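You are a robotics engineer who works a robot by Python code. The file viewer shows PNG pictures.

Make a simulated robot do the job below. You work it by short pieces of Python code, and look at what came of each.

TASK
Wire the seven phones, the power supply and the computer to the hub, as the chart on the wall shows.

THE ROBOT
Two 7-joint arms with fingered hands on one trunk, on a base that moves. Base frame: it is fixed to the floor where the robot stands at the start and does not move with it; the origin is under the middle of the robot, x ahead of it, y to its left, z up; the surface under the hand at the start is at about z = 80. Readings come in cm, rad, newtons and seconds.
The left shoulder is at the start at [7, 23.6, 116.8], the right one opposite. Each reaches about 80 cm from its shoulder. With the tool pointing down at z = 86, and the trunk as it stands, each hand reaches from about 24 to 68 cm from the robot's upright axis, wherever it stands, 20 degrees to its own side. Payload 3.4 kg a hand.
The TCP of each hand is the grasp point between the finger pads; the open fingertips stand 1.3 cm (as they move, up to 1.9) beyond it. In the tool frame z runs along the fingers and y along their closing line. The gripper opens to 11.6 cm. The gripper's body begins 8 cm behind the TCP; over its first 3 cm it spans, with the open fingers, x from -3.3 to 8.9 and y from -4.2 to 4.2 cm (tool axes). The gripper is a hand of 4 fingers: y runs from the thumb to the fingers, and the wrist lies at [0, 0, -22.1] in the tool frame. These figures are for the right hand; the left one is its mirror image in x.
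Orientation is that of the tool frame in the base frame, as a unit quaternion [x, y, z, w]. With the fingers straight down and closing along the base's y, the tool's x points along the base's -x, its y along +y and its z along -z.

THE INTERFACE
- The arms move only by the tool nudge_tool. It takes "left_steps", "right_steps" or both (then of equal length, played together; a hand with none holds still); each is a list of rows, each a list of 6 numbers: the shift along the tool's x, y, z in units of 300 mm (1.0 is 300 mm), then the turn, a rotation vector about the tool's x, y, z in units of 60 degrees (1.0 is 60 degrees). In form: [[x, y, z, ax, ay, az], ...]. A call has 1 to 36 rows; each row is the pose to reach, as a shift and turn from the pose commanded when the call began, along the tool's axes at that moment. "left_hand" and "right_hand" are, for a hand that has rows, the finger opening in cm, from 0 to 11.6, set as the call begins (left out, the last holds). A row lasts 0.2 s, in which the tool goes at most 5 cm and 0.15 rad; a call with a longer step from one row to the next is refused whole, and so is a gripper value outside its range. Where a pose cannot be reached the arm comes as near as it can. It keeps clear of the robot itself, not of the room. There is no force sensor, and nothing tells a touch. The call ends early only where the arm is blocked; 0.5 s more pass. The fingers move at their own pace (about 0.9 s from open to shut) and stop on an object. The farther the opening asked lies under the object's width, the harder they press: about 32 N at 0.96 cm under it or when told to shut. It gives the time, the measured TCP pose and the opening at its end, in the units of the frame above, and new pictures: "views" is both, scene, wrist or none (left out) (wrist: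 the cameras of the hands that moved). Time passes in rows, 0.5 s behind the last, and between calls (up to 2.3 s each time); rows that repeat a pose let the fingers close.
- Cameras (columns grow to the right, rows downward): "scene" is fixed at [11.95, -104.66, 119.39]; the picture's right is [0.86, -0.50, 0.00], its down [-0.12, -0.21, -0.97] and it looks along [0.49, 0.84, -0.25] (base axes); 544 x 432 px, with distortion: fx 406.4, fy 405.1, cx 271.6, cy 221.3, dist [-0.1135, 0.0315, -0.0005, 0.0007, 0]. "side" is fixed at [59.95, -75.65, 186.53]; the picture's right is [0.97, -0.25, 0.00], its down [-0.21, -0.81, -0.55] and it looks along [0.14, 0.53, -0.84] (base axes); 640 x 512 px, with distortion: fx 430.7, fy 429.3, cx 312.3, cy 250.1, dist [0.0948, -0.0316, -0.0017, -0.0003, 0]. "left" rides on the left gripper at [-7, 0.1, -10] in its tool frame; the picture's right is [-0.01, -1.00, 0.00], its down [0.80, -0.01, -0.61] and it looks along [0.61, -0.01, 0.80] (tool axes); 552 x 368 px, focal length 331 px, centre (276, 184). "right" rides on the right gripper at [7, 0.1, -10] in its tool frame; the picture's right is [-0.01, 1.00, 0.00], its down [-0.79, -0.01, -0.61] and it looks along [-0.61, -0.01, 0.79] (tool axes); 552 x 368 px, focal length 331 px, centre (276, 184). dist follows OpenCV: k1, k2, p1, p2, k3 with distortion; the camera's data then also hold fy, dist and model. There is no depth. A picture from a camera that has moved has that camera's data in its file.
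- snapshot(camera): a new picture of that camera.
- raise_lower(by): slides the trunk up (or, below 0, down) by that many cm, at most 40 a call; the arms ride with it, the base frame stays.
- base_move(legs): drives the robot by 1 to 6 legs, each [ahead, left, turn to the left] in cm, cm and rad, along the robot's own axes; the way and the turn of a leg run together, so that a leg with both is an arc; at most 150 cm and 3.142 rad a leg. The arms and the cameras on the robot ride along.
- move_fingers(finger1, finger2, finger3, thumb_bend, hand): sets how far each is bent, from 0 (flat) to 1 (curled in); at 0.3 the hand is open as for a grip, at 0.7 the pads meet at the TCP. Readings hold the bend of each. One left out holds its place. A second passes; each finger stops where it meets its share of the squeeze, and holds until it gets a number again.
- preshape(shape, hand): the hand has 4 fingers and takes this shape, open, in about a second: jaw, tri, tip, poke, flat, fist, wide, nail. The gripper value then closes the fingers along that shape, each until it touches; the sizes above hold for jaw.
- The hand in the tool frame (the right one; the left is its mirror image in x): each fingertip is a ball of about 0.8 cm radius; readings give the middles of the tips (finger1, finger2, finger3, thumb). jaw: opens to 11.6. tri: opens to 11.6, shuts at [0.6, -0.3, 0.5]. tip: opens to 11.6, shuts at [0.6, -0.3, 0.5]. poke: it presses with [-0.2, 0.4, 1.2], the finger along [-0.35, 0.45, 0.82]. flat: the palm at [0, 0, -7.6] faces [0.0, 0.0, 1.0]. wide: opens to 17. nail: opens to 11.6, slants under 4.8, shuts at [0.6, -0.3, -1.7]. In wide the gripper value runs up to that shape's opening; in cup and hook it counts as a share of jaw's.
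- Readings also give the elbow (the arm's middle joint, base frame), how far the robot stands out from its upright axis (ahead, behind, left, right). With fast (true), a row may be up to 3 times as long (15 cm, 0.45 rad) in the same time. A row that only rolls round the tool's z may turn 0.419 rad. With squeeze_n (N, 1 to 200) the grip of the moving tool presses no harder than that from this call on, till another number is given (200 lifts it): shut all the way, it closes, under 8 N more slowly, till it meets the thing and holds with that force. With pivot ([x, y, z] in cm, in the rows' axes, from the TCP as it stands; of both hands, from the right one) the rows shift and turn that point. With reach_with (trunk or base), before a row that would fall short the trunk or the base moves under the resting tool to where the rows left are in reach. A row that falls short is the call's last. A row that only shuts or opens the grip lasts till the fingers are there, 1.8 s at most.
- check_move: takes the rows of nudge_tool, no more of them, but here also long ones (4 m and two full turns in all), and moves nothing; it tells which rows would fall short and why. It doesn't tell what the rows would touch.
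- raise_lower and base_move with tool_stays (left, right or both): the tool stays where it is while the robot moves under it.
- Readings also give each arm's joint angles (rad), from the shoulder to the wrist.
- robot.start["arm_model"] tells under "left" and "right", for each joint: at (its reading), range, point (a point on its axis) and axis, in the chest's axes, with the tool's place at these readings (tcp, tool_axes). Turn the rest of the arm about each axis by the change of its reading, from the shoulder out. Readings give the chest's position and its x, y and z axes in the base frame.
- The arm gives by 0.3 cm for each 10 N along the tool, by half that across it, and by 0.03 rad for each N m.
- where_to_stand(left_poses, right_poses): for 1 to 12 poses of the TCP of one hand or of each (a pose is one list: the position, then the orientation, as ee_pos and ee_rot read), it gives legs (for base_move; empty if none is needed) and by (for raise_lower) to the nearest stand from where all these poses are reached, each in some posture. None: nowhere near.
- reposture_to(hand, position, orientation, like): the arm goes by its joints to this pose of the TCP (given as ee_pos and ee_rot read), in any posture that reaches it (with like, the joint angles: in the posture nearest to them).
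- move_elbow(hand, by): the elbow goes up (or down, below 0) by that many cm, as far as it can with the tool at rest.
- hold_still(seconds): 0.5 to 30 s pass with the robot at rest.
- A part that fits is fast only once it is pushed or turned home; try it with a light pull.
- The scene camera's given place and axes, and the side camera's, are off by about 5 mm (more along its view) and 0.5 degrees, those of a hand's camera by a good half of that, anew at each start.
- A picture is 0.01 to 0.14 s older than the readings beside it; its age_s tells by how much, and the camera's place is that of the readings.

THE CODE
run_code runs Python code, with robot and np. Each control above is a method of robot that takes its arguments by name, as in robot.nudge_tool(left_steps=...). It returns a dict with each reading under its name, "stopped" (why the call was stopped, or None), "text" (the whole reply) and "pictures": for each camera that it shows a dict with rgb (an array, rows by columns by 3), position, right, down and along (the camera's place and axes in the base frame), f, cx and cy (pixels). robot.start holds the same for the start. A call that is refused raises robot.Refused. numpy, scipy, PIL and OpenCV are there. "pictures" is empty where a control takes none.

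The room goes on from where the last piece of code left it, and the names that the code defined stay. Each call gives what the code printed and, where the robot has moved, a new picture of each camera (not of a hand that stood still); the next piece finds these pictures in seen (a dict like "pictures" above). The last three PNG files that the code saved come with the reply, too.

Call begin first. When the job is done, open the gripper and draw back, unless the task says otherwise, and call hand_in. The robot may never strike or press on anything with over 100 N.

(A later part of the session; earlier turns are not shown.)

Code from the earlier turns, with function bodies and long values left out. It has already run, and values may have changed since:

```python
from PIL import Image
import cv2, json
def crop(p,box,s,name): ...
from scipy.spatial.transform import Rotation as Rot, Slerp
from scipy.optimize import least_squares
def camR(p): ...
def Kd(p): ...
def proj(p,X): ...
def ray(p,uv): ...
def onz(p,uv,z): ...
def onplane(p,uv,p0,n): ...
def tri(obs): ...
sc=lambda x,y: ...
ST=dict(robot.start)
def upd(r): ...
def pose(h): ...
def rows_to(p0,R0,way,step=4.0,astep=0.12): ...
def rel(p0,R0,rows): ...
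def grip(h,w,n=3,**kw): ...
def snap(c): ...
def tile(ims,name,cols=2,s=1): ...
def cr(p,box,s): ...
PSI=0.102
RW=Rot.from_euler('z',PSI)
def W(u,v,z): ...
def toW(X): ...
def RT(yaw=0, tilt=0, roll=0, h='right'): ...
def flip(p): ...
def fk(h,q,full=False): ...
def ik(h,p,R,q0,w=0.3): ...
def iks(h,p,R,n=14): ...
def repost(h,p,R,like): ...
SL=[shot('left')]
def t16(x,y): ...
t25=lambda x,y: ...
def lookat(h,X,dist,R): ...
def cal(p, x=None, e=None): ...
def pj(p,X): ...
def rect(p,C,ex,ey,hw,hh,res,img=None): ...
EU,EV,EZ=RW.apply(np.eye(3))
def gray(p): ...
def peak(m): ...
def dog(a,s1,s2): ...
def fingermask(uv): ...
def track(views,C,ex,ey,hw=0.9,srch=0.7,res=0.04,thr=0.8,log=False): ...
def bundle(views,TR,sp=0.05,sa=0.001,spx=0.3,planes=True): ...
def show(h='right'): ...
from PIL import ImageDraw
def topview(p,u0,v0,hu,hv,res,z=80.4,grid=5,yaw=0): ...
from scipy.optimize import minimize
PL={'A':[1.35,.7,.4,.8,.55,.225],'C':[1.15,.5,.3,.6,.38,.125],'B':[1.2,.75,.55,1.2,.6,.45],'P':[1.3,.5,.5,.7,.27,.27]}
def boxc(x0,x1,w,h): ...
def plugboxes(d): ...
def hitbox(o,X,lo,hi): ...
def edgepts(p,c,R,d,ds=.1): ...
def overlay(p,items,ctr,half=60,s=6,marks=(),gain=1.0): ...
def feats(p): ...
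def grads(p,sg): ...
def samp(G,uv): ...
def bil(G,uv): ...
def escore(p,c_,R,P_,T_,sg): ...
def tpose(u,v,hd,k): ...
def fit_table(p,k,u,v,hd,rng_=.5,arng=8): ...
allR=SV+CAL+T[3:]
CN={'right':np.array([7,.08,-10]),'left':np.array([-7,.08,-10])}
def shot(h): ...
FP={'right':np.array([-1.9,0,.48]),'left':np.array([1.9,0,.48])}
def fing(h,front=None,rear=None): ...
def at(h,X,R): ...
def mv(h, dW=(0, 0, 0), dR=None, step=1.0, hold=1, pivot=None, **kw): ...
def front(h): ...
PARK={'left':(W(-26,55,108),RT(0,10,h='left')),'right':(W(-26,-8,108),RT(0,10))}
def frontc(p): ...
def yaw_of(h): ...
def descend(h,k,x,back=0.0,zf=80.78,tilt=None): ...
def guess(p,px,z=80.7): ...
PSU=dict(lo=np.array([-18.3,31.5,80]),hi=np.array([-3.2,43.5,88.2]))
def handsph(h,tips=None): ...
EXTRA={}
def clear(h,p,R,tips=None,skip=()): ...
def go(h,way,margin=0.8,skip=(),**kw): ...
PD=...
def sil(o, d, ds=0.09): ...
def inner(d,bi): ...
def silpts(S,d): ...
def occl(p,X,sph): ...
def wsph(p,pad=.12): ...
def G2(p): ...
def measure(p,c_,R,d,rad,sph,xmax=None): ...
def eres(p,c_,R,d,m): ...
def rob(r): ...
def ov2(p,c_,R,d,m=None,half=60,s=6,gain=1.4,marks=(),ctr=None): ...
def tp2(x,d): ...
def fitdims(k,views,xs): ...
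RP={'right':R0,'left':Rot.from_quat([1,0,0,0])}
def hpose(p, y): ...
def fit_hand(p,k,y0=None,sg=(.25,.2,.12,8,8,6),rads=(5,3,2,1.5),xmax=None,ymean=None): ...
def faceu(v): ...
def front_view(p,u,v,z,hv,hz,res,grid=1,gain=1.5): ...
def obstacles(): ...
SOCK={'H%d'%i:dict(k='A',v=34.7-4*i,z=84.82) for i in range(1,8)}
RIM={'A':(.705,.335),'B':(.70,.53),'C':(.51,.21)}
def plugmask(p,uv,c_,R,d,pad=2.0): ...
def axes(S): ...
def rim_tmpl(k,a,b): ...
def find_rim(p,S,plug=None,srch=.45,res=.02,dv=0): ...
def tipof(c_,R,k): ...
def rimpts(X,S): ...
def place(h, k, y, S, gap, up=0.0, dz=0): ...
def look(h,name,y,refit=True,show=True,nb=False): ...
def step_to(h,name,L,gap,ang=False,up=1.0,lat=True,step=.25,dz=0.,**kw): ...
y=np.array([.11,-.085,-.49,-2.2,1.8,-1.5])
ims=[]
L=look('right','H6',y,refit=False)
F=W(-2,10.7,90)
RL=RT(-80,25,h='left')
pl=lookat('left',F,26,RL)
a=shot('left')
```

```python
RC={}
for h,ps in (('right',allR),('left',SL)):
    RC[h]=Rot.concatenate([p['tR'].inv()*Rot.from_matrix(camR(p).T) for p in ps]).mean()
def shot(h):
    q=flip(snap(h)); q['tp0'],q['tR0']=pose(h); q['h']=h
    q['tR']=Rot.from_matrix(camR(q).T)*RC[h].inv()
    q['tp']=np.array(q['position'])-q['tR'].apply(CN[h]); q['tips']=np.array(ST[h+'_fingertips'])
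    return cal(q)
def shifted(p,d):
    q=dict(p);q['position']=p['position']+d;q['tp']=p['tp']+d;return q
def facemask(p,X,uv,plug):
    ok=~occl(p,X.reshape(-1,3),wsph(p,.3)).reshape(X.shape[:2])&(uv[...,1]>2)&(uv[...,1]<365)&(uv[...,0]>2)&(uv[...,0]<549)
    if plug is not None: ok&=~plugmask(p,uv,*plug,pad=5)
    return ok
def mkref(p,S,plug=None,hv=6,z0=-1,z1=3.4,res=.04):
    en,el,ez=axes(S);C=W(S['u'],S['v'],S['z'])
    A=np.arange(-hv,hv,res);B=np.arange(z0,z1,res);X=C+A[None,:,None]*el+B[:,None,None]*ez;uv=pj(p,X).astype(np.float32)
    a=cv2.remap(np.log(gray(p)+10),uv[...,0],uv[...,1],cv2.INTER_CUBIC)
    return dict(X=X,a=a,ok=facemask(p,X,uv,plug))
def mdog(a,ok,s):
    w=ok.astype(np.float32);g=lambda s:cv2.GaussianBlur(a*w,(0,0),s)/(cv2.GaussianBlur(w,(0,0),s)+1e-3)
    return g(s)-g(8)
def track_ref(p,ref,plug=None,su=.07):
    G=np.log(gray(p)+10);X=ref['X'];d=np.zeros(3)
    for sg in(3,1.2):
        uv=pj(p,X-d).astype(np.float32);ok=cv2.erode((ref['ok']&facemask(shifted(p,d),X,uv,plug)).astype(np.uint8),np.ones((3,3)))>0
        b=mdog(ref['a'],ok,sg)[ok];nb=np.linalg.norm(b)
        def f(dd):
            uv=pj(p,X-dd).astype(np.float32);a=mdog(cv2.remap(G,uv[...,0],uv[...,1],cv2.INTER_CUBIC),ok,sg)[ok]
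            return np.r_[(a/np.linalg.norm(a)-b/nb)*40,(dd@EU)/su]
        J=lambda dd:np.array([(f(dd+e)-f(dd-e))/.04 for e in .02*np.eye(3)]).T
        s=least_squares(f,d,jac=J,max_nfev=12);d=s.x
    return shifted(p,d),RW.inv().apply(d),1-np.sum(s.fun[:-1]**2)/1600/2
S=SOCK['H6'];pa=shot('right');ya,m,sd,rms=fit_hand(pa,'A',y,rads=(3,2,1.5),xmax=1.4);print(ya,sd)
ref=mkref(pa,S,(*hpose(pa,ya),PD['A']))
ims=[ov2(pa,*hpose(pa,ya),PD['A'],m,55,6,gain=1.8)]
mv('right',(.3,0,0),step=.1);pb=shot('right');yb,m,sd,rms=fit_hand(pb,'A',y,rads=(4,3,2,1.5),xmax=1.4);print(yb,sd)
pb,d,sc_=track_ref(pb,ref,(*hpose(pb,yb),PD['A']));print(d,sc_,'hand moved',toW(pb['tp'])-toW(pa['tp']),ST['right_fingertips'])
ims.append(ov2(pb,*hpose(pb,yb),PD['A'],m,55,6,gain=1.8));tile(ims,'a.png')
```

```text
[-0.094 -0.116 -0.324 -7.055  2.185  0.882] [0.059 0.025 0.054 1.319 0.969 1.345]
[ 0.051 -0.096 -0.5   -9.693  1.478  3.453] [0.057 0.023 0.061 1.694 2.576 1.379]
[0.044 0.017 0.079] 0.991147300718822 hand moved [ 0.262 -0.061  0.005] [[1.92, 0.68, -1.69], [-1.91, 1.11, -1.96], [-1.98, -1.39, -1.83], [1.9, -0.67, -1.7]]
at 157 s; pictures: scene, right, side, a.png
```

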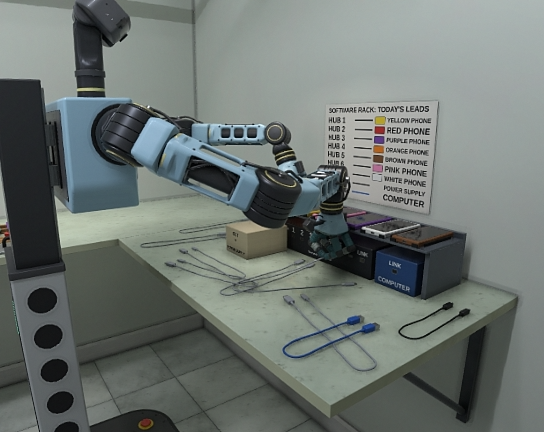

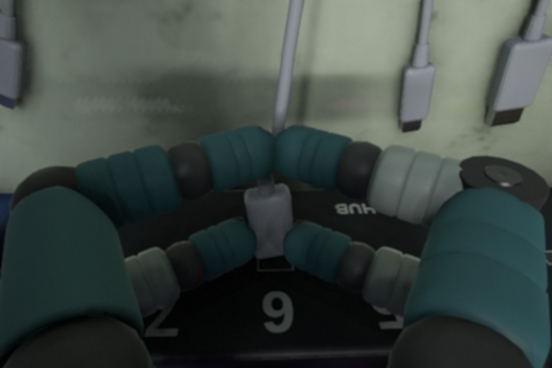

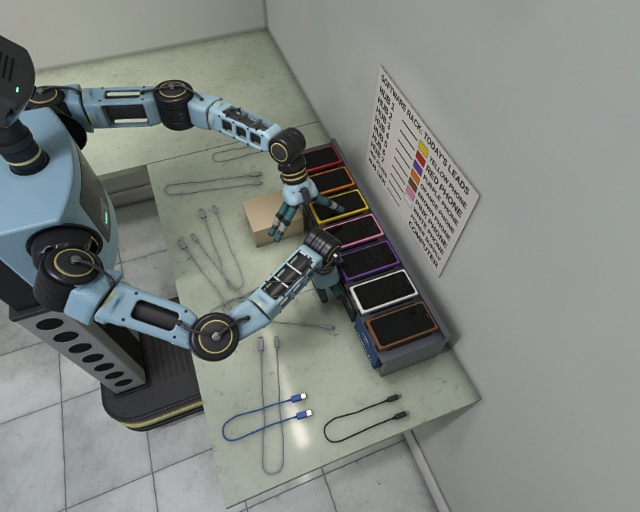

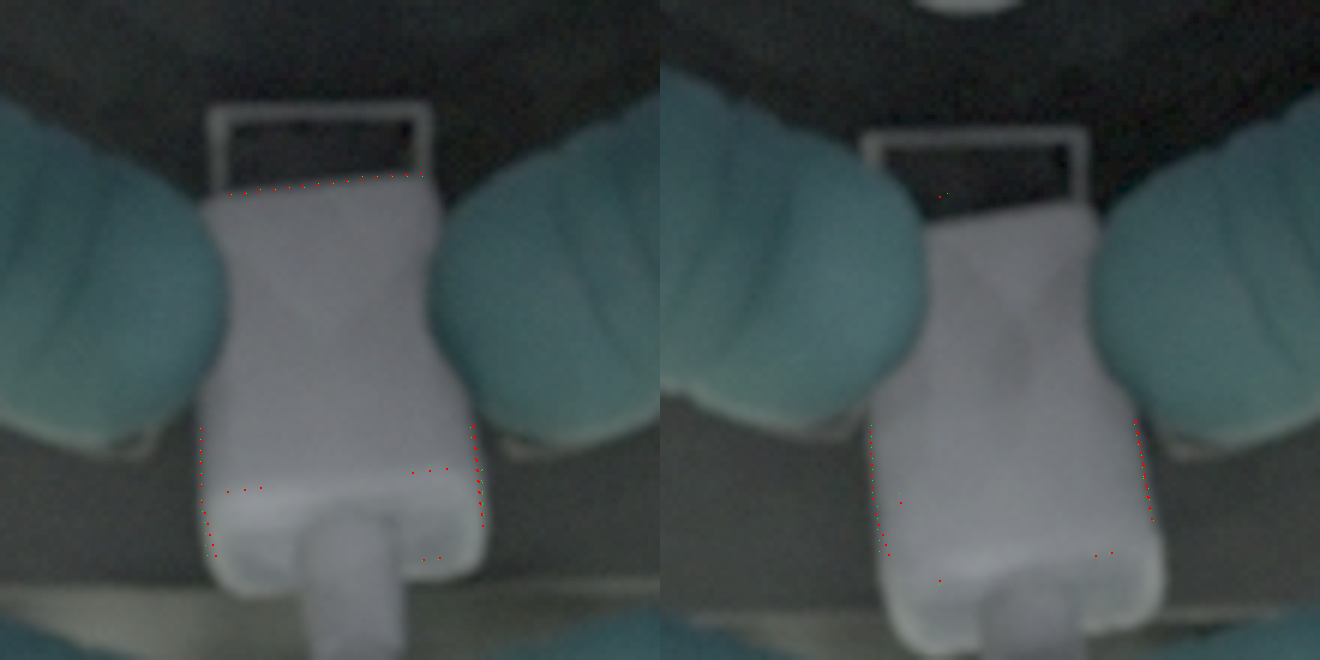

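```python
mv('right',(-2.5,0,0),step=.8)
go('left',[(W(-12,30,104),RT(-70,25,h='left')),PARK['left']])
go('right',at('right',W(-8,8,81.3),RT(-5,0)),step=1.5,hold=1,skip=('table',))
grip('right',3.0,4)
mv('right',(0,0,5),step=2)
upd(robot.preshape(shape='wide',hand='right'))
R=RT(0,46);p=lookat('right',W(-.8,8.7,84.82),14.5,R);print(clear('right',p,R),toW(p))
go('right',[(W(-8,8.7,88),RT(0,25)),(p,R)],hold=2)
q=shot('right');print(toW(q['position']))
tile([front_view(q,-.8,vv,84.82,1.3,.9,.004,grid=0,gain=1.8) for vv in (14.7,10.7,6.7,2.7)],'a.png',2)
```

```text
off target left [0.29 0.17 0.63] 0.007 ["left joints allow a turn about the tool's z of: [2.618, -3.316]"]
(np.float64(0.89), 'hub2') [-3.15   8.672 84.585]
off target right [-0.01 -0.43 -0.17] 0.006 ["right joints allow a turn about the tool's z of: [4.363, -3.316]"]
[-14.957   8.37   86.278]
at 171 s; pictures: scene, right, left, side, a.png
```

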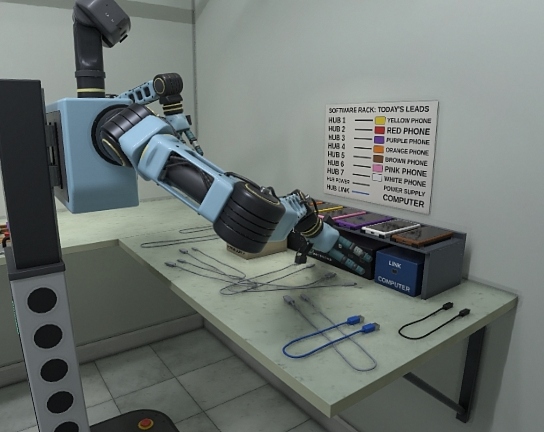

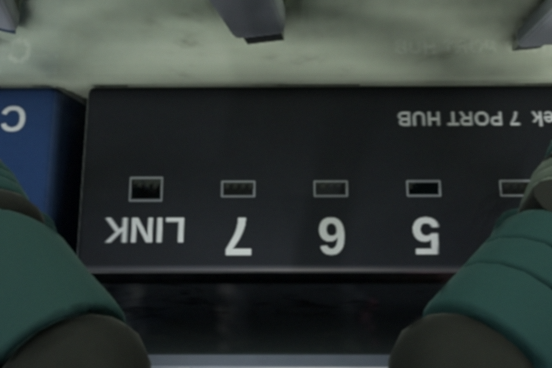

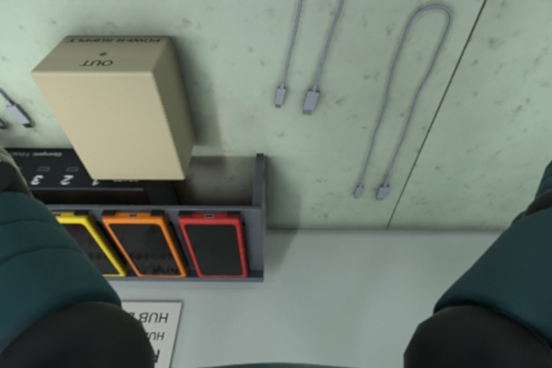

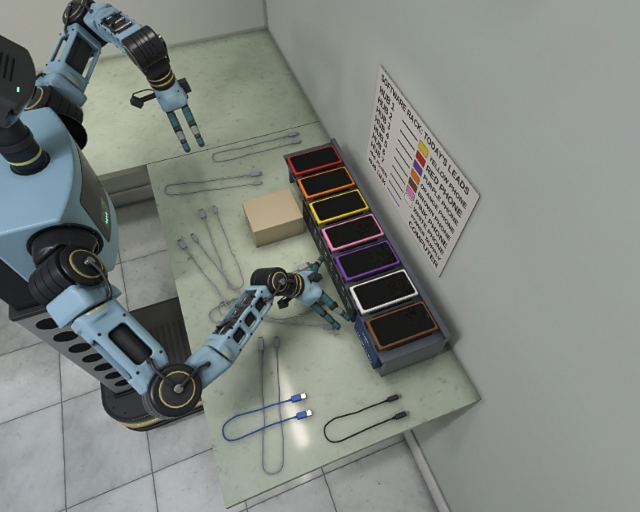

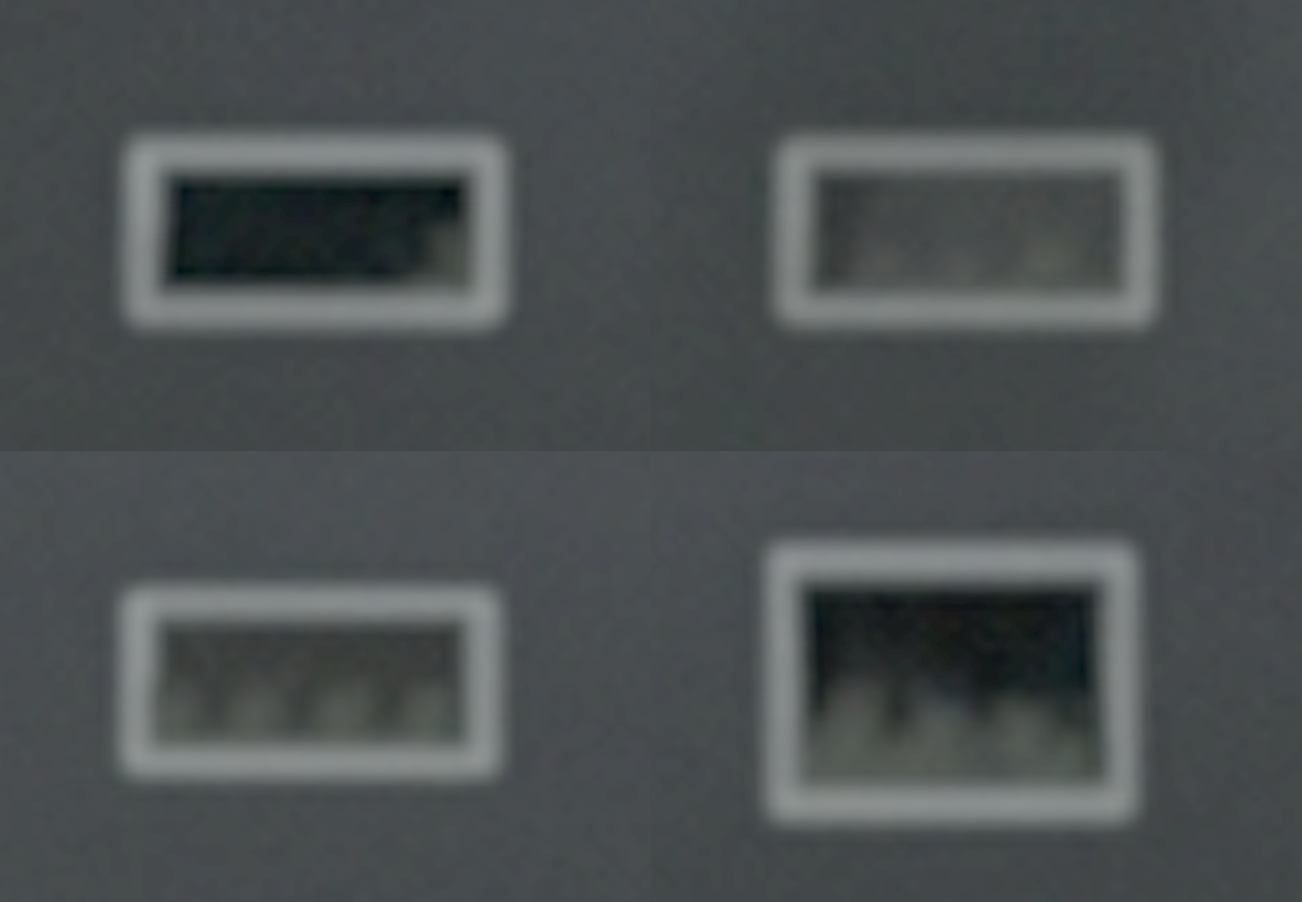

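```python
def fit_tab(p,k,x,rng_=.5,arng=8):
    d=PD[k];PL[k]=list(d[:6]);PL[k][1]-=.04
    x,s=fit_table(p,k,*x,rng_,arng) if rng_ else (np.array(x,float),0)
    sph=wsph(p)
    for rad in(3,2):
        m=measure(p,*tp2(x,d),d,rad,sph)
        x=least_squares(lambda z:np.r_[rob(eres(p,*tp2(z,d),d,m)/.6),(z-x)/[.3,.3,6]],x).x
    return x,m,np.sqrt(np.mean(eres(p,*tp2(x,d),d,m)**2))
def descend(h,k,x,back=0.0,zf=80.82,tilt=0,zs=(81.8,)):
    for z in zs+(zf,):
        p=shot(h);x,m,s=fit_tab(p,k,x,0)
        a=np.radians(x[2]);t=np.array([x[0]-back*np.cos(a),x[1]-back*np.sin(a),z])
        d=t-frontc(p);dR=RT(x[2],tilt,h=h)*p['tR'].inv()
        print(' plug',x.round(2),round(s,2),len(m[0]),'move',d.round(2),round(np.degrees(dR.magnitude()),1))
        mv(h,d,dR,step=1.0,hold=2)
    return x
go('right',(W(-10,8,88),RT(0,5)))
upd(robot.preshape(shape='nail',hand='right'));grip('right',3.2,4)
go('right',at('right',W(-9,7.5,85),RT(0,0)),hold=1)
p=shot('right');tile([topview(p,-7,7.5,5,6,.02,z=80.7,grid=1)],'a.png',1)
```

```text
off target right [ 0.26 -0.15  0.15] 0.003 ["right joints allow a turn about the tool's z of: [4.363, -1.92]"]
at 177 s; pictures: scene, right, side, a.png
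```

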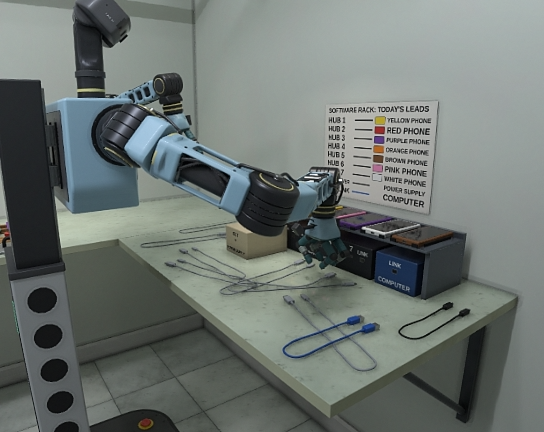

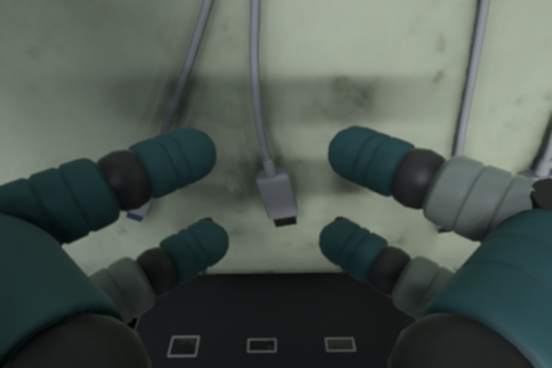

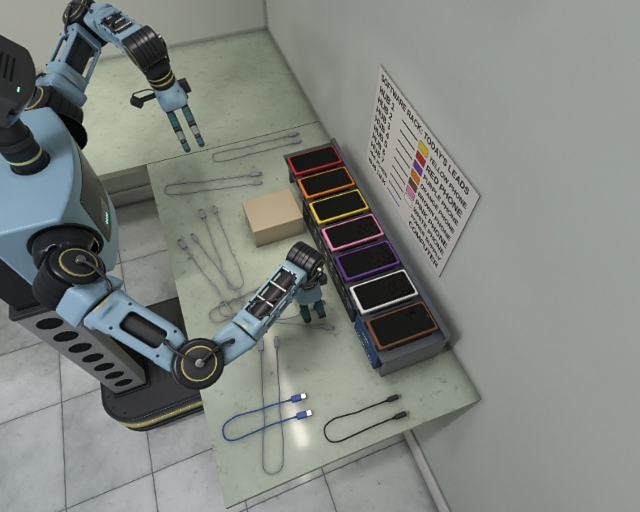

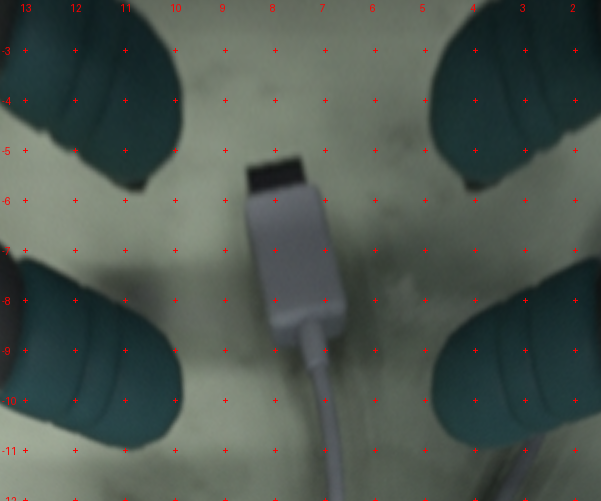

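```python
x,m,s=fit_tab(p,'A',(-7.2,7.6,12),.4,4);print(x,s)
go('right',at('right',W(x[0],x[1],83),RT(x[2],0)),step=2,hold=1)
grip('right',2.5,3)
x=descend('right','A',x,back=.35,zf=80.75)
grip('right',0,6,squeeze_n=5);p2=shot('right');print(frontc(p2),ST['right_fingertips'])
y=np.array([.35,0,-.45,0,0,0]);y,m,sd,rms=fit_hand(p2,'A',y);print(y,rms)
mv('right',(-3,0,3),step=.8);ims=[]
for sq in (5,12,20,32):
    grip('right',0,4,squeeze_n=sq);p3=shot('right');y,m,sd,rms=fit_hand(p3,'A',y);print(sq,y,round(rms,2),ST['right_fingertips'])
    ims.append(ov2(p3,*hpose(p3,y),PD['A'],m,55,4))
tile(ims,'a.png',4)
```

```text
[-7.117  7.606 12.773] 0.6189389975168545
 plug [-7.14  7.68 11.98] 0.48 89 move [-0.26 -0.22 -0.96] 1.1
 plug [-7.26  7.61 11.73] 0.49 100 move [-0.06 -0.11 -1.1 ] 0.3
[-7.6    7.444 80.633] [[1.88, 0.94, -1.68], [-1.82, 1.45, -1.77], [-1.86, -1.37, -1.81], [1.92, -0.61, -1.68]]
[ 0.426 -0.054 -0.431 -0.923  0.312 -2.863] 0.4028360054712441
5 [ 0.51  -0.054 -0.382  0.33   4.001 -2.805] 0.3 [[1.88, 0.94, -1.68], [-1.82, 1.45, -1.77], [-1.86, -1.37, -1.81], [1.92, -0.61, -1.68]]
12 [ 0.485 -0.051 -0.349 -0.205  3.936 -2.134] 0.3 [[1.82, 0.71, -1.73], [-1.86, 1.31, -1.8], [-1.92, -1.38, -1.82], [1.92, -0.61, -1.68]]
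20 [ 0.503 -0.056 -0.34  -0.65   4.617 -1.785] 0.32 [[1.87, 0.64, -1.94], [-1.86, 1.31, -1.8], [-1.92, -1.38, -1.82], [1.93, -0.55, -1.89]]
32 [ 0.497 -0.069 -0.324  0.172  4.883 -1.476] 0.32 [[1.89, 0.6, -1.97], [-1.93, 1.14, -1.84], [-1.92, -1.38, -1.82], [1.86, -0.34, -1.9]]
at 188 s; pictures: scene, right, side, a.png
```

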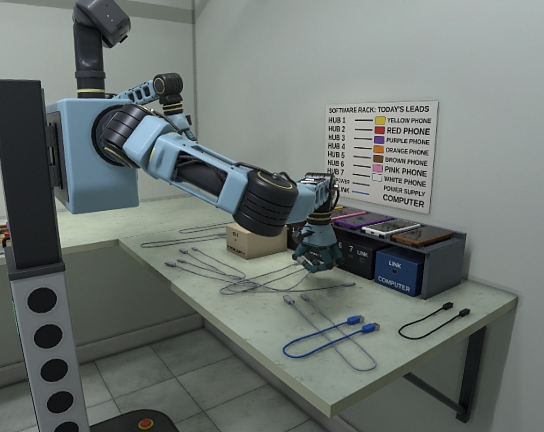

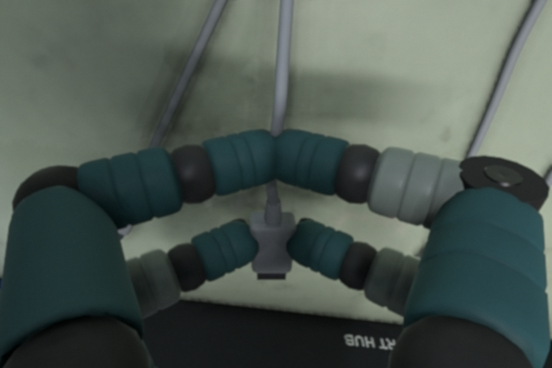

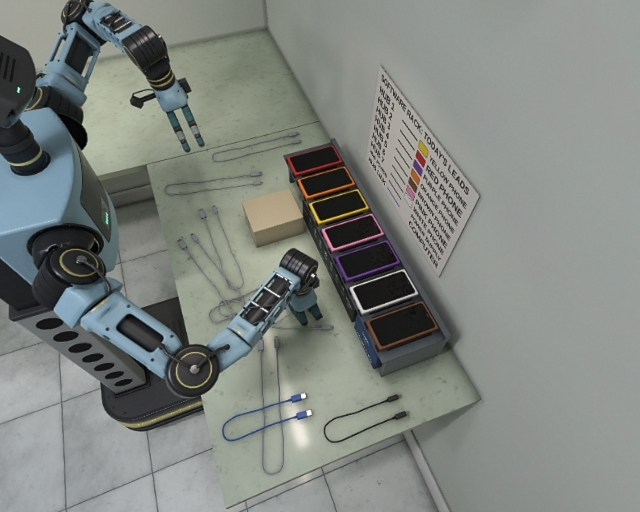

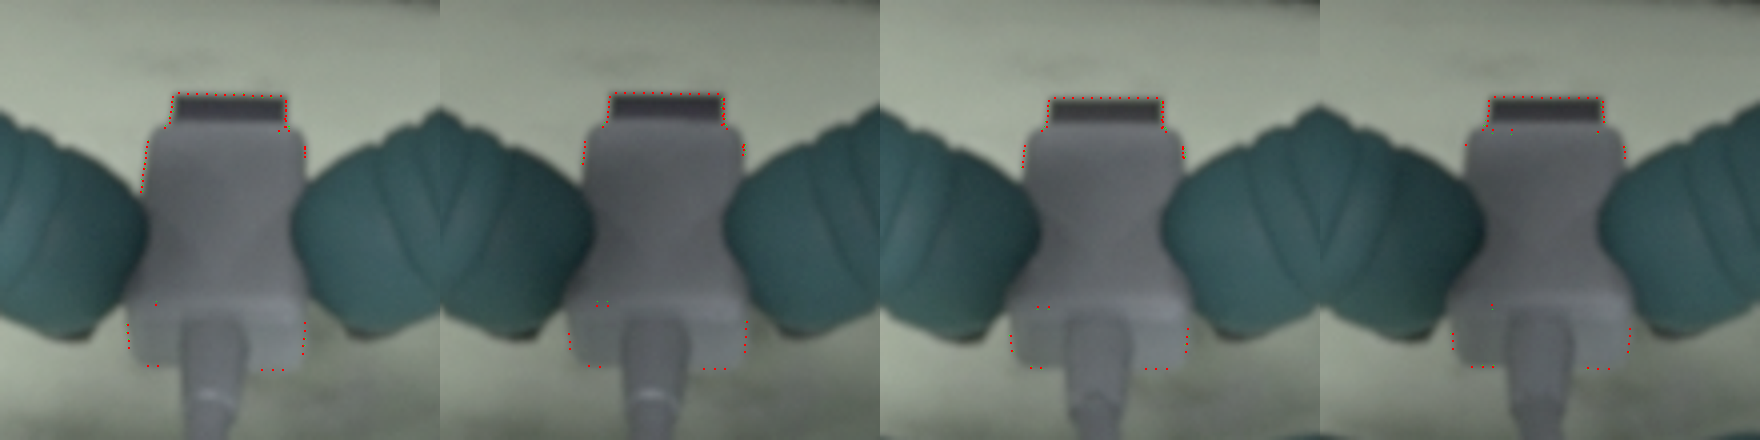

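```python
go('right',at('right',W(-18,11,91),RT(55,8)),step=2,hold=1)
p,R=pose('right');F=p+R.apply(FP['right']+[-1.5,0,.4])
RL=RT(-105,48,h='left');pl=lookat('left',F,17,RL);print(toW(F),toW(pl),clear('left',pl,RL))
go('left',[(W(-20,32,100),RT(-80,35,h='left')),(pl,RL)],hold=2)
a=shot('left');b=shot('right');y,m,sd,rms=fit_hand(b,'A',y);print(y,rms)
c_,R=hpose(b,y)
tile([overlay(a,[],c_,50,8,[],1.3),ov2(a,c_,R,PD['A'],None,50,8)],'a.png',2)
```

```text
[-17.169  12.528  90.858] [-15.904  17.193  90.743] (np.float64(2.77), 'psu')
off target left [-0.15 -0.25  0.2 ] 0.002 ["left joints allow a turn about the tool's z of: [0.349, -5.934]"]
[ 0.491 -0.055 -0.298 -0.935  5.36  -1.168] 0.401886800656035
at 195 s; pictures: scene, right, left, side, a.png
```

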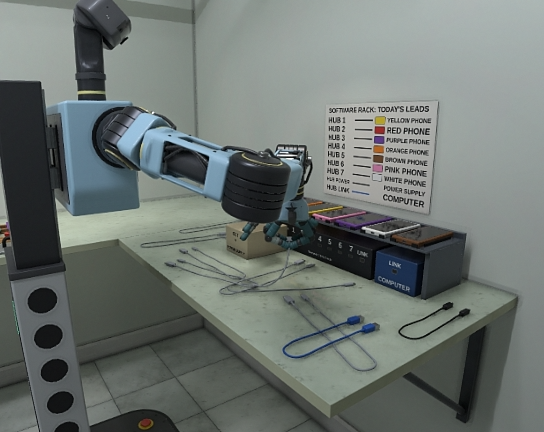

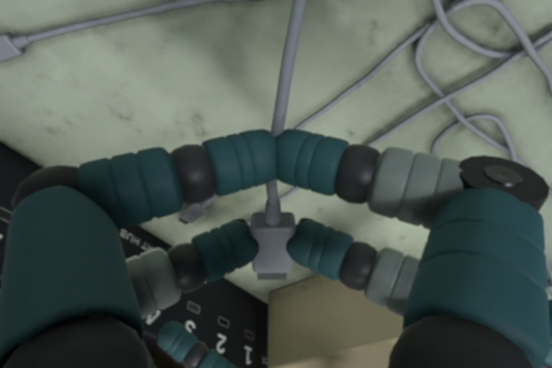

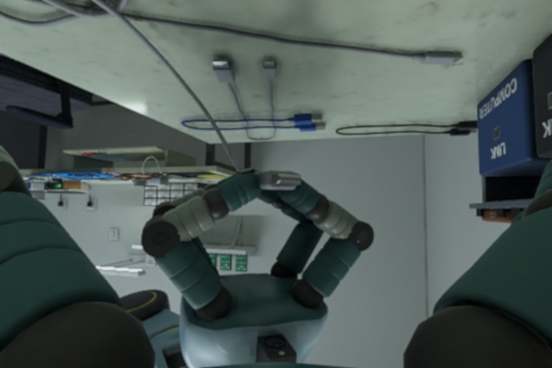

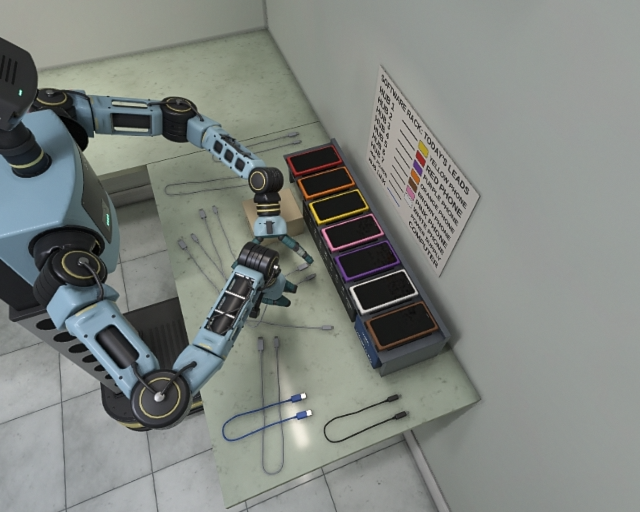

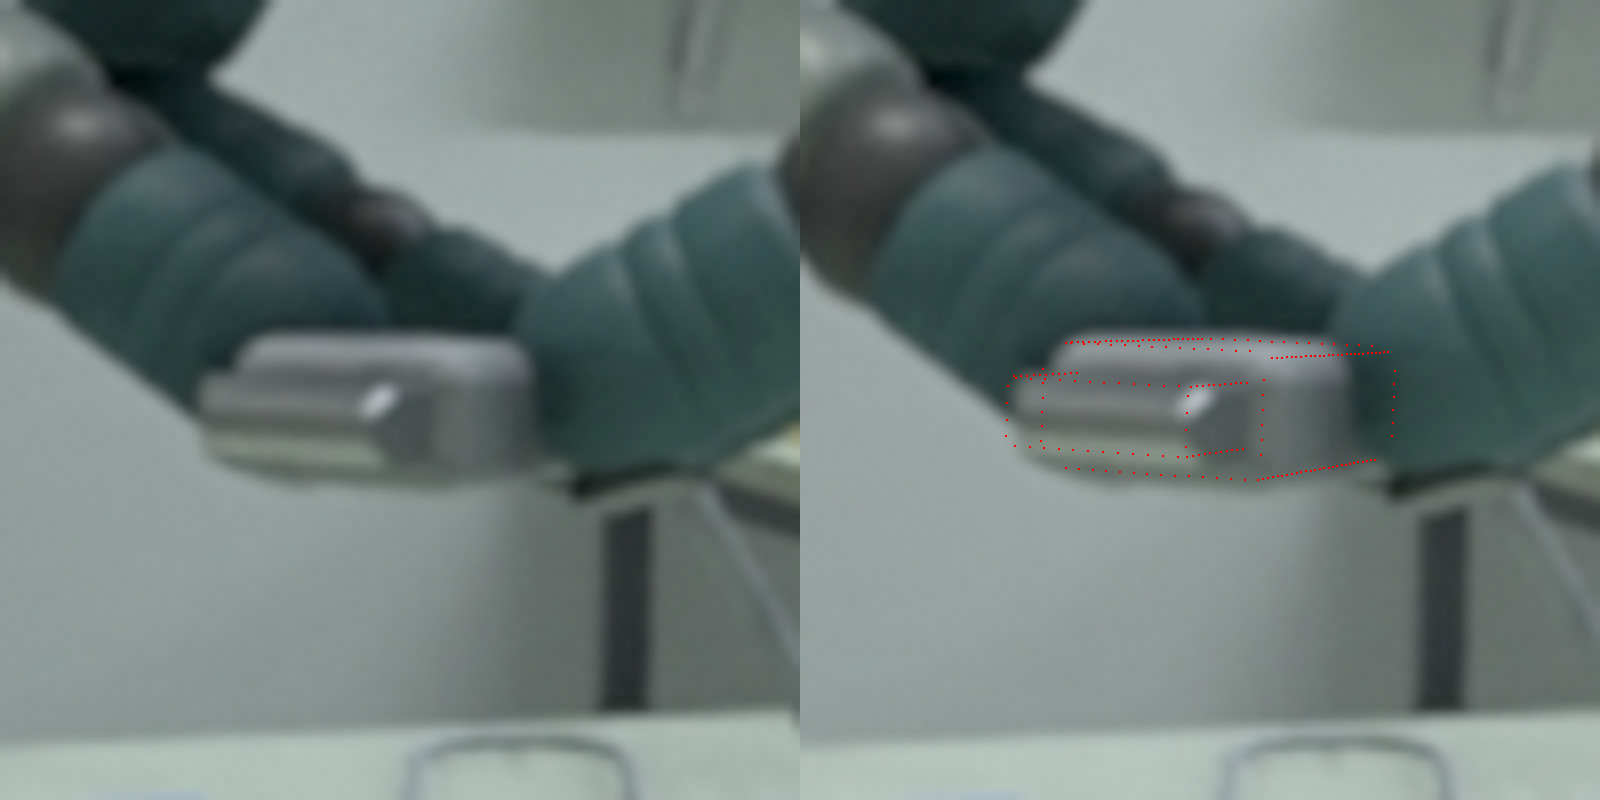

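```python
A1,B1=a,b
mv('left',(0,3,0),step=2)
go('right',at('right',W(-19,10.5,91),RT(-12,5)),step=2,hold=1)
b=shot('right');y,m,sd,rms=fit_hand(b,'A',y);print(y,rms)
c_,R=hpose(b,y);F=tipof(c_,R,'A')
RL=RT(-102,51,h='left');pl=lookat('left',F,16,RL);print(toW(F),toW(pl),clear('left',pl,RL))
go('left',[(pl,RL)],hold=2)
a=shot('left');print(R.inv().apply(a['position']-F))
im,uv=rect(a,c_+R.apply([1.5,.6,0]),-R.apply([1,0,0]),-R.apply([0,0,1]),2,1.2,.004)
im=Image.fromarray(im);d=ImageDraw.Draw(im)
for xx in np.arange(0,3.1,.25):
    for zz in np.arange(-1,1.1,.25): X,Y=500-(xx-1.5)/.004,300-zz/.004;d.ellipse([X-1,Y-1,X+1,Y+1],fill=(255,0,0))
    d.text((500-(xx-1.5)/.004-8,2),'%g'%xx,fill=(255,0,0))
tile([im,ov2(a,c_,R,PD['A'],None,50,6)],'a.png',2)
A2,B2=a,b
```

```text
off target right [ 0.12 -0.23 -0.21] 0.006 ["right joints allow a turn about the tool's z of: [3.491, -2.618]"]
[ 0.48  -0.058 -0.289 -0.596  5.339 -1.118] 0.5063680244031106
[-16.278   9.692  90.661] [-15.464  13.425  90.265] (np.float64(-0.52), 'other')
Traceback (most recent call last):
  File "code38", line 8, in <module>
    go('left',[(pl,RL)],hold=2)
    ~~^^^^^^^^^^^^^^^^^^^^^^^^^
  File "code26", line 37, in go
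    if cs[i][0]<min(margin,c0-.05): raise RuntimeError('too close %s at %s'%(cs[i],toW(rows[i][0])))
                                    ^^^^^^^^^^^^^^^^^^^^^^^^^^^^^^^^^^^^^^^^^^^^^^^^^^^^^^^^^^^^^^^^
RuntimeError: too close (np.float64(-0.52), 'other') at [-15.464  13.425  90.265]
at 198 s; pictures: scene, right, left, side
```

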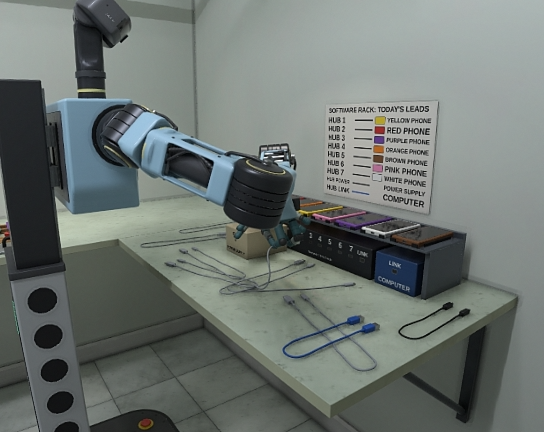

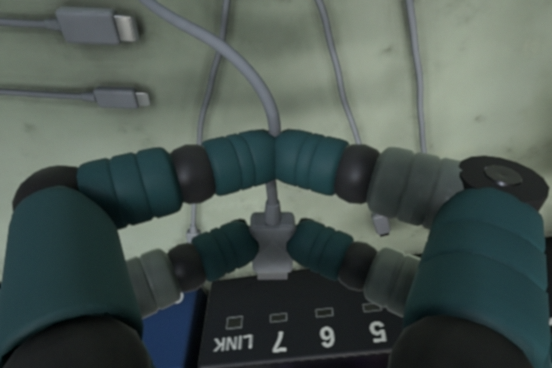

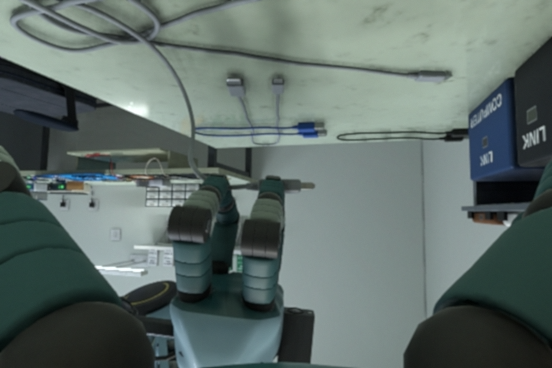

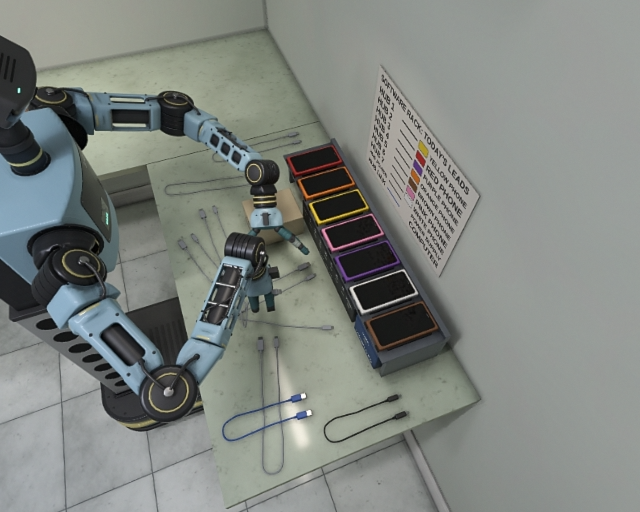

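```python
a=shot('left');print(R.inv().apply(a['position']-F))
im,uv=rect(a,c_+R.apply([1.5,.6,0]),-R.apply([1,0,0]),-R.apply([0,0,1]),2,1.2,.004)
im=Image.fromarray(im);d=ImageDraw.Draw(im)
for xx in np.arange(0,3.1,.25):
    for zz in np.arange(-1,1.1,.25): X,Y=500-(xx-1.5)/.004,300-zz/.004;d.ellipse([X-1,Y-1,X+1,Y+1],fill=(255,0,0))
    d.text((500-(xx-1.5)/.004-8,2),'%g'%xx,fill=(255,0,0))
tile([im,ov2(a,c_,R,PD['A'],None,50,6)],'a.png',2)
A2,B2=a,b
```

```text
[-1.981 22.059  1.487]
at 198 s; pictures: none, as the robot has not moved
```

View /workdir/runs/start0/a.png

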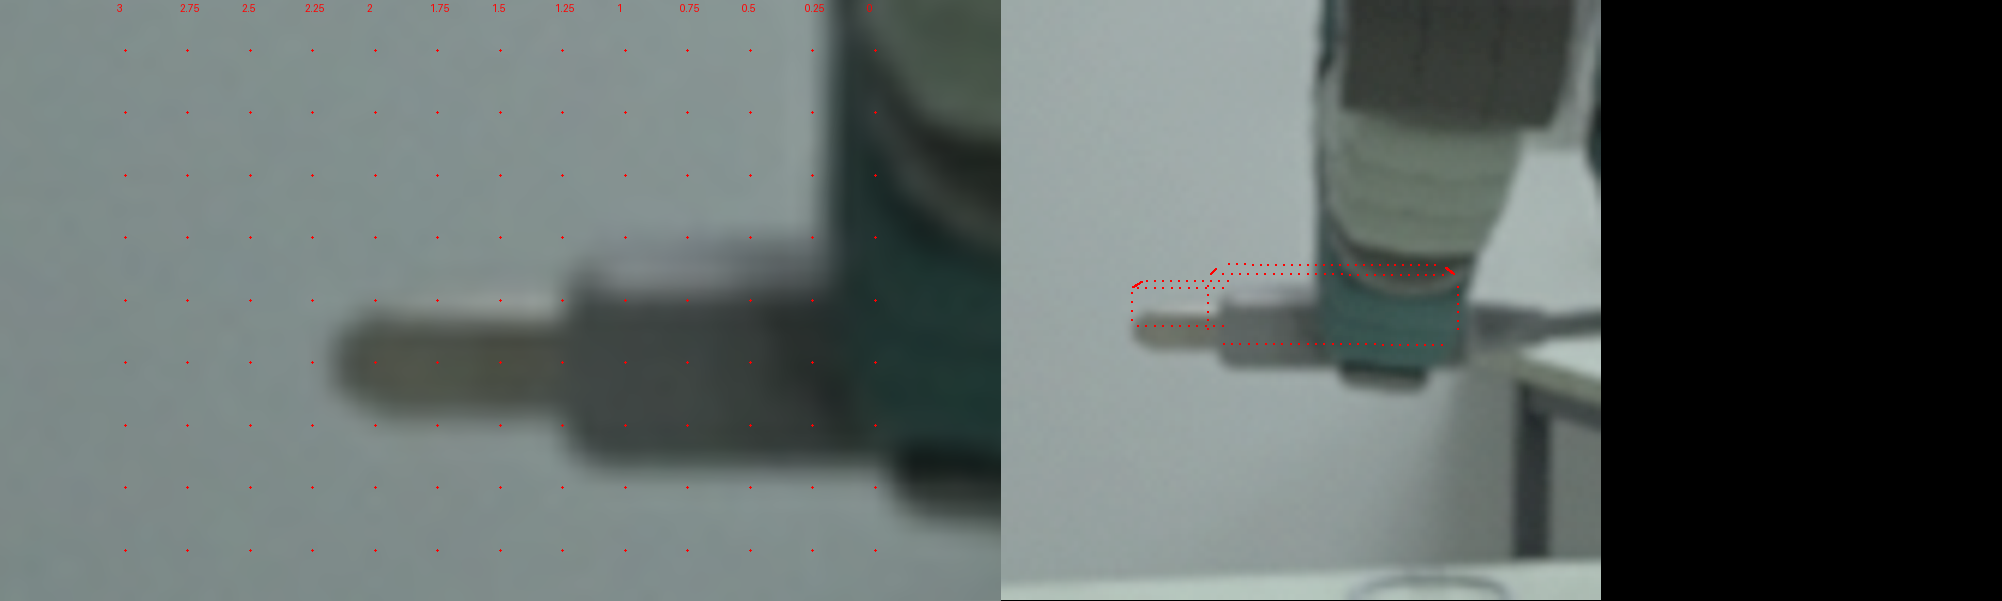

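```python
NP=[0]
def out(ims,cols=3,s=1):
    NP[0]+=1;tile(ims,'o%d.png'%NP[0],min(cols,len(ims)),s)
go('left',[(W(-20,34,102),RT(-80,35,h='left')),PARK['left']],quiet=True)
b=shot('right');y,m,sd,rms=fit_hand(b,'A',y);print(y,rms)
y=np.array([.48,-.058,-.29,-.6,5.3,-1.1])
go('right',place('right','A',y,SOCK['H6'],1.4,0),step=2,hold=2,margin=.3)
S=SOCK['H6'];ims=[]
L=look('right','H6',y,refit=False);ref=mkref(L['p'],S,(*hpose(L['p'],y),PD['A']));X0=L['X']
step_to('right','H6',L,0.8,ang=True,up=0);L=look('right','H6',y,refit=False);ims.append(L['im'])
p_,d,sc_=track_ref(L['p'],ref,(*hpose(L['p'],y),PD['A']));print('   tracked',axes(S)@(tipof(*hpose(p_,y),'A')-X0),sc_)
step_to('right','H6',L,0.35);L=look('right','H6',y,refit=False);ims.append(L['im'])
p_,d,sc_=track_ref(L['p'],ref,(*hpose(L['p'],y),PD['A']));print('   tracked',axes(S)@(tipof(*hpose(p_,y),'A')-X0),sc_)
out(ims)
```

```text
[ 0.471 -0.058 -0.278 -0.393  5.442 -1.001] 0.525984519584745
H6 tip-socket [-1.485 -0.125  0.137] ang [-0.4  0.  -0.2] rim [0.91 0.95] [-0.074 -0.09 ] y [ 0.48 -0.06 -0.29 -0.6   5.3  -1.1 ]
H6 tip-socket [-0.783  0.033  0.035] ang [-0.2 -0.2 -0.1] rim [0.92 0.7 ] [ 0.015 -0.208] y [ 0.48 -0.06 -0.29 -0.6   5.3  -1.1 ]
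   tracked [-0.786  0.031  0.029] 0.9905326041992976
H6 tip-socket [-0.329  0.107 -0.009] ang [-0.1 -0.2 -0.1] rim [0.88 0.5 ] [0.111 0.014] y [ 0.48 -0.06 -0.29 -0.6   5.3  -1.1 ]
   tracked [-0.304  0.112 -0.036] 0.989021322674006
at 207 s; pictures: scene, right, left, side, o1.png
```

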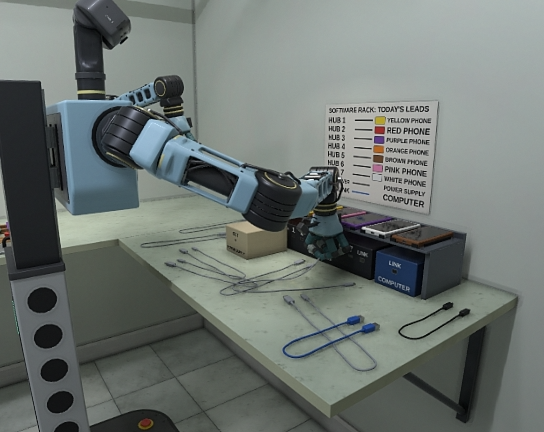

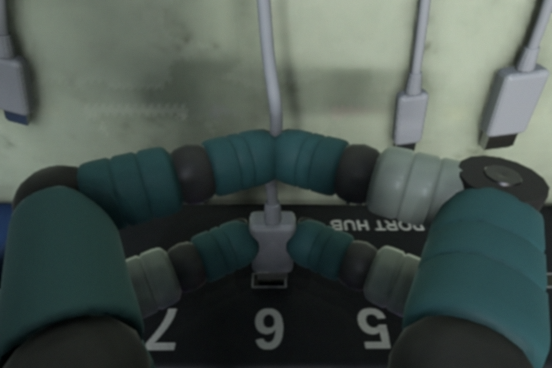

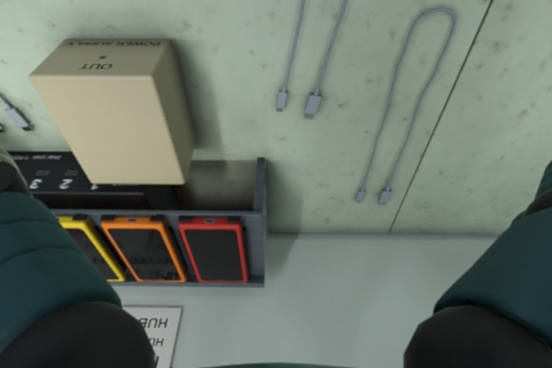

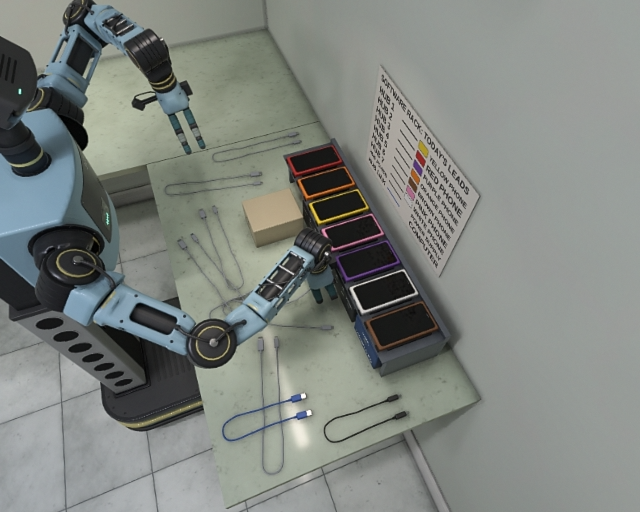

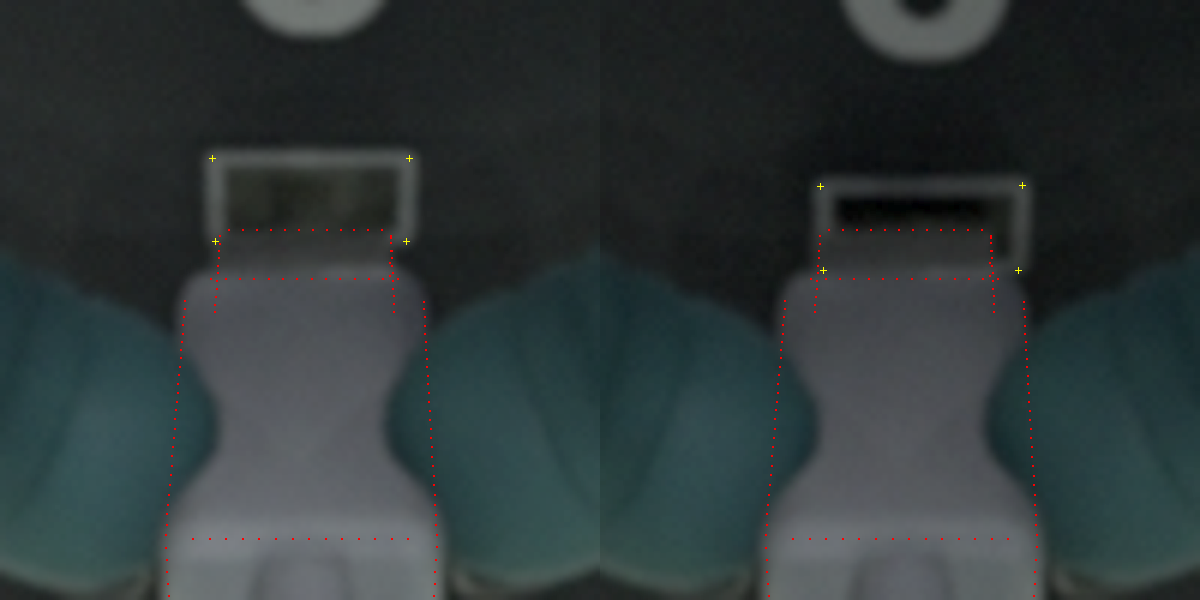

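```python
def look2(h,name,y,ref,X0,refit=False,pr=True):
    S=SOCK[name];k=S['k'];p=shot(h);m=None
    p,d,sc_=track_ref(p,ref,(*hpose(p,y),PD[k]))
    if refit: y,m,sd,rms=fit_hand(p,k,y,rads=(4,2.5,1.5),sg=(.15,.1,.06,3,3,3),xmax=PD[k][0]+.02)
    c_,R=hpose(p,y);E=axes(S);off=E@(tipof(c_,R,k)-X0);ang=(Rot.from_matrix(E.T).inv()*R).as_euler('xyz',degrees=True)
    if pr: print(name,'off',off.round(2),'ang',ang.round(1),'trk',round(sc_,2),d.round(2),'y',y.round(2) if refit else '')
    return dict(p=p,y=y,off=off,ang=ang,X=X0,im=ov2(p,c_,R,PD[k],m,55,4,gain=1.7,marks=rimpts(X0,S),ctr=tipof(c_,R,k)-R.apply([1.4,0,0])))
ims=[]
for i in range(4):
    L=look2('right','H6',y,ref,X0)
    if np.abs(L['off'][1:]).max()<.035: break
    step_to('right','H6',L,0.3)
ims.append(L['im'])
for i in range(3):
    mv('right',(.35,0,0),step=.18,hold=0);L=look2('right','H6',y,ref,X0,refit=True);ims.append(L['im'])
print(ST['right_fingertips'])
out(ims,4)
```

```text
H6 off [-0.31  0.11 -0.03] ang [-0.1 -0.2 -0.1] trk 0.99 [ 0.02 -0.18 -0.13] y 
H6 off [-0.36 -0.04  0.02] ang [-0.2 -0.2 -0.2] trk 0.99 [-0.05 -0.16  0.11] y 
H6 off [-0.35 -0.01 -0.03] ang [-0.2 -0.2 -0.2] trk 0.99 [-0.06 -0.17  0.12] y 
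H6 off [ 0.04 -0.05  0.15] ang [ 0.5 -4.7  0.7] trk 0.99 [-0.05 -0.2  -0.01] y [ 0.45 -0.06 -0.26 -0.17  0.38 -0.24]
H6 off [ 0.17 -0.03  0.11] ang [ 0.2 -4.8  0.1] trk 0.99 [-0.06 -0.04 -0.06] y [ 0.44 -0.07 -0.25 -0.56  0.3  -0.79]
H6 off [ 0.33 -0.01  0.11] ang [ 0.4 -3.6  0.7] trk 0.99 [-0.03 -0.11  0.09] y [ 0.43 -0.07 -0.27 -0.27  1.54 -0.21]
[[1.89, 0.6, -1.97], [-1.93, 1.14, -1.84], [-1.92, -1.38, -1.82], [1.86, -0.34, -1.9]]
at 211 s; pictures: scene, right, side, o2.png
```

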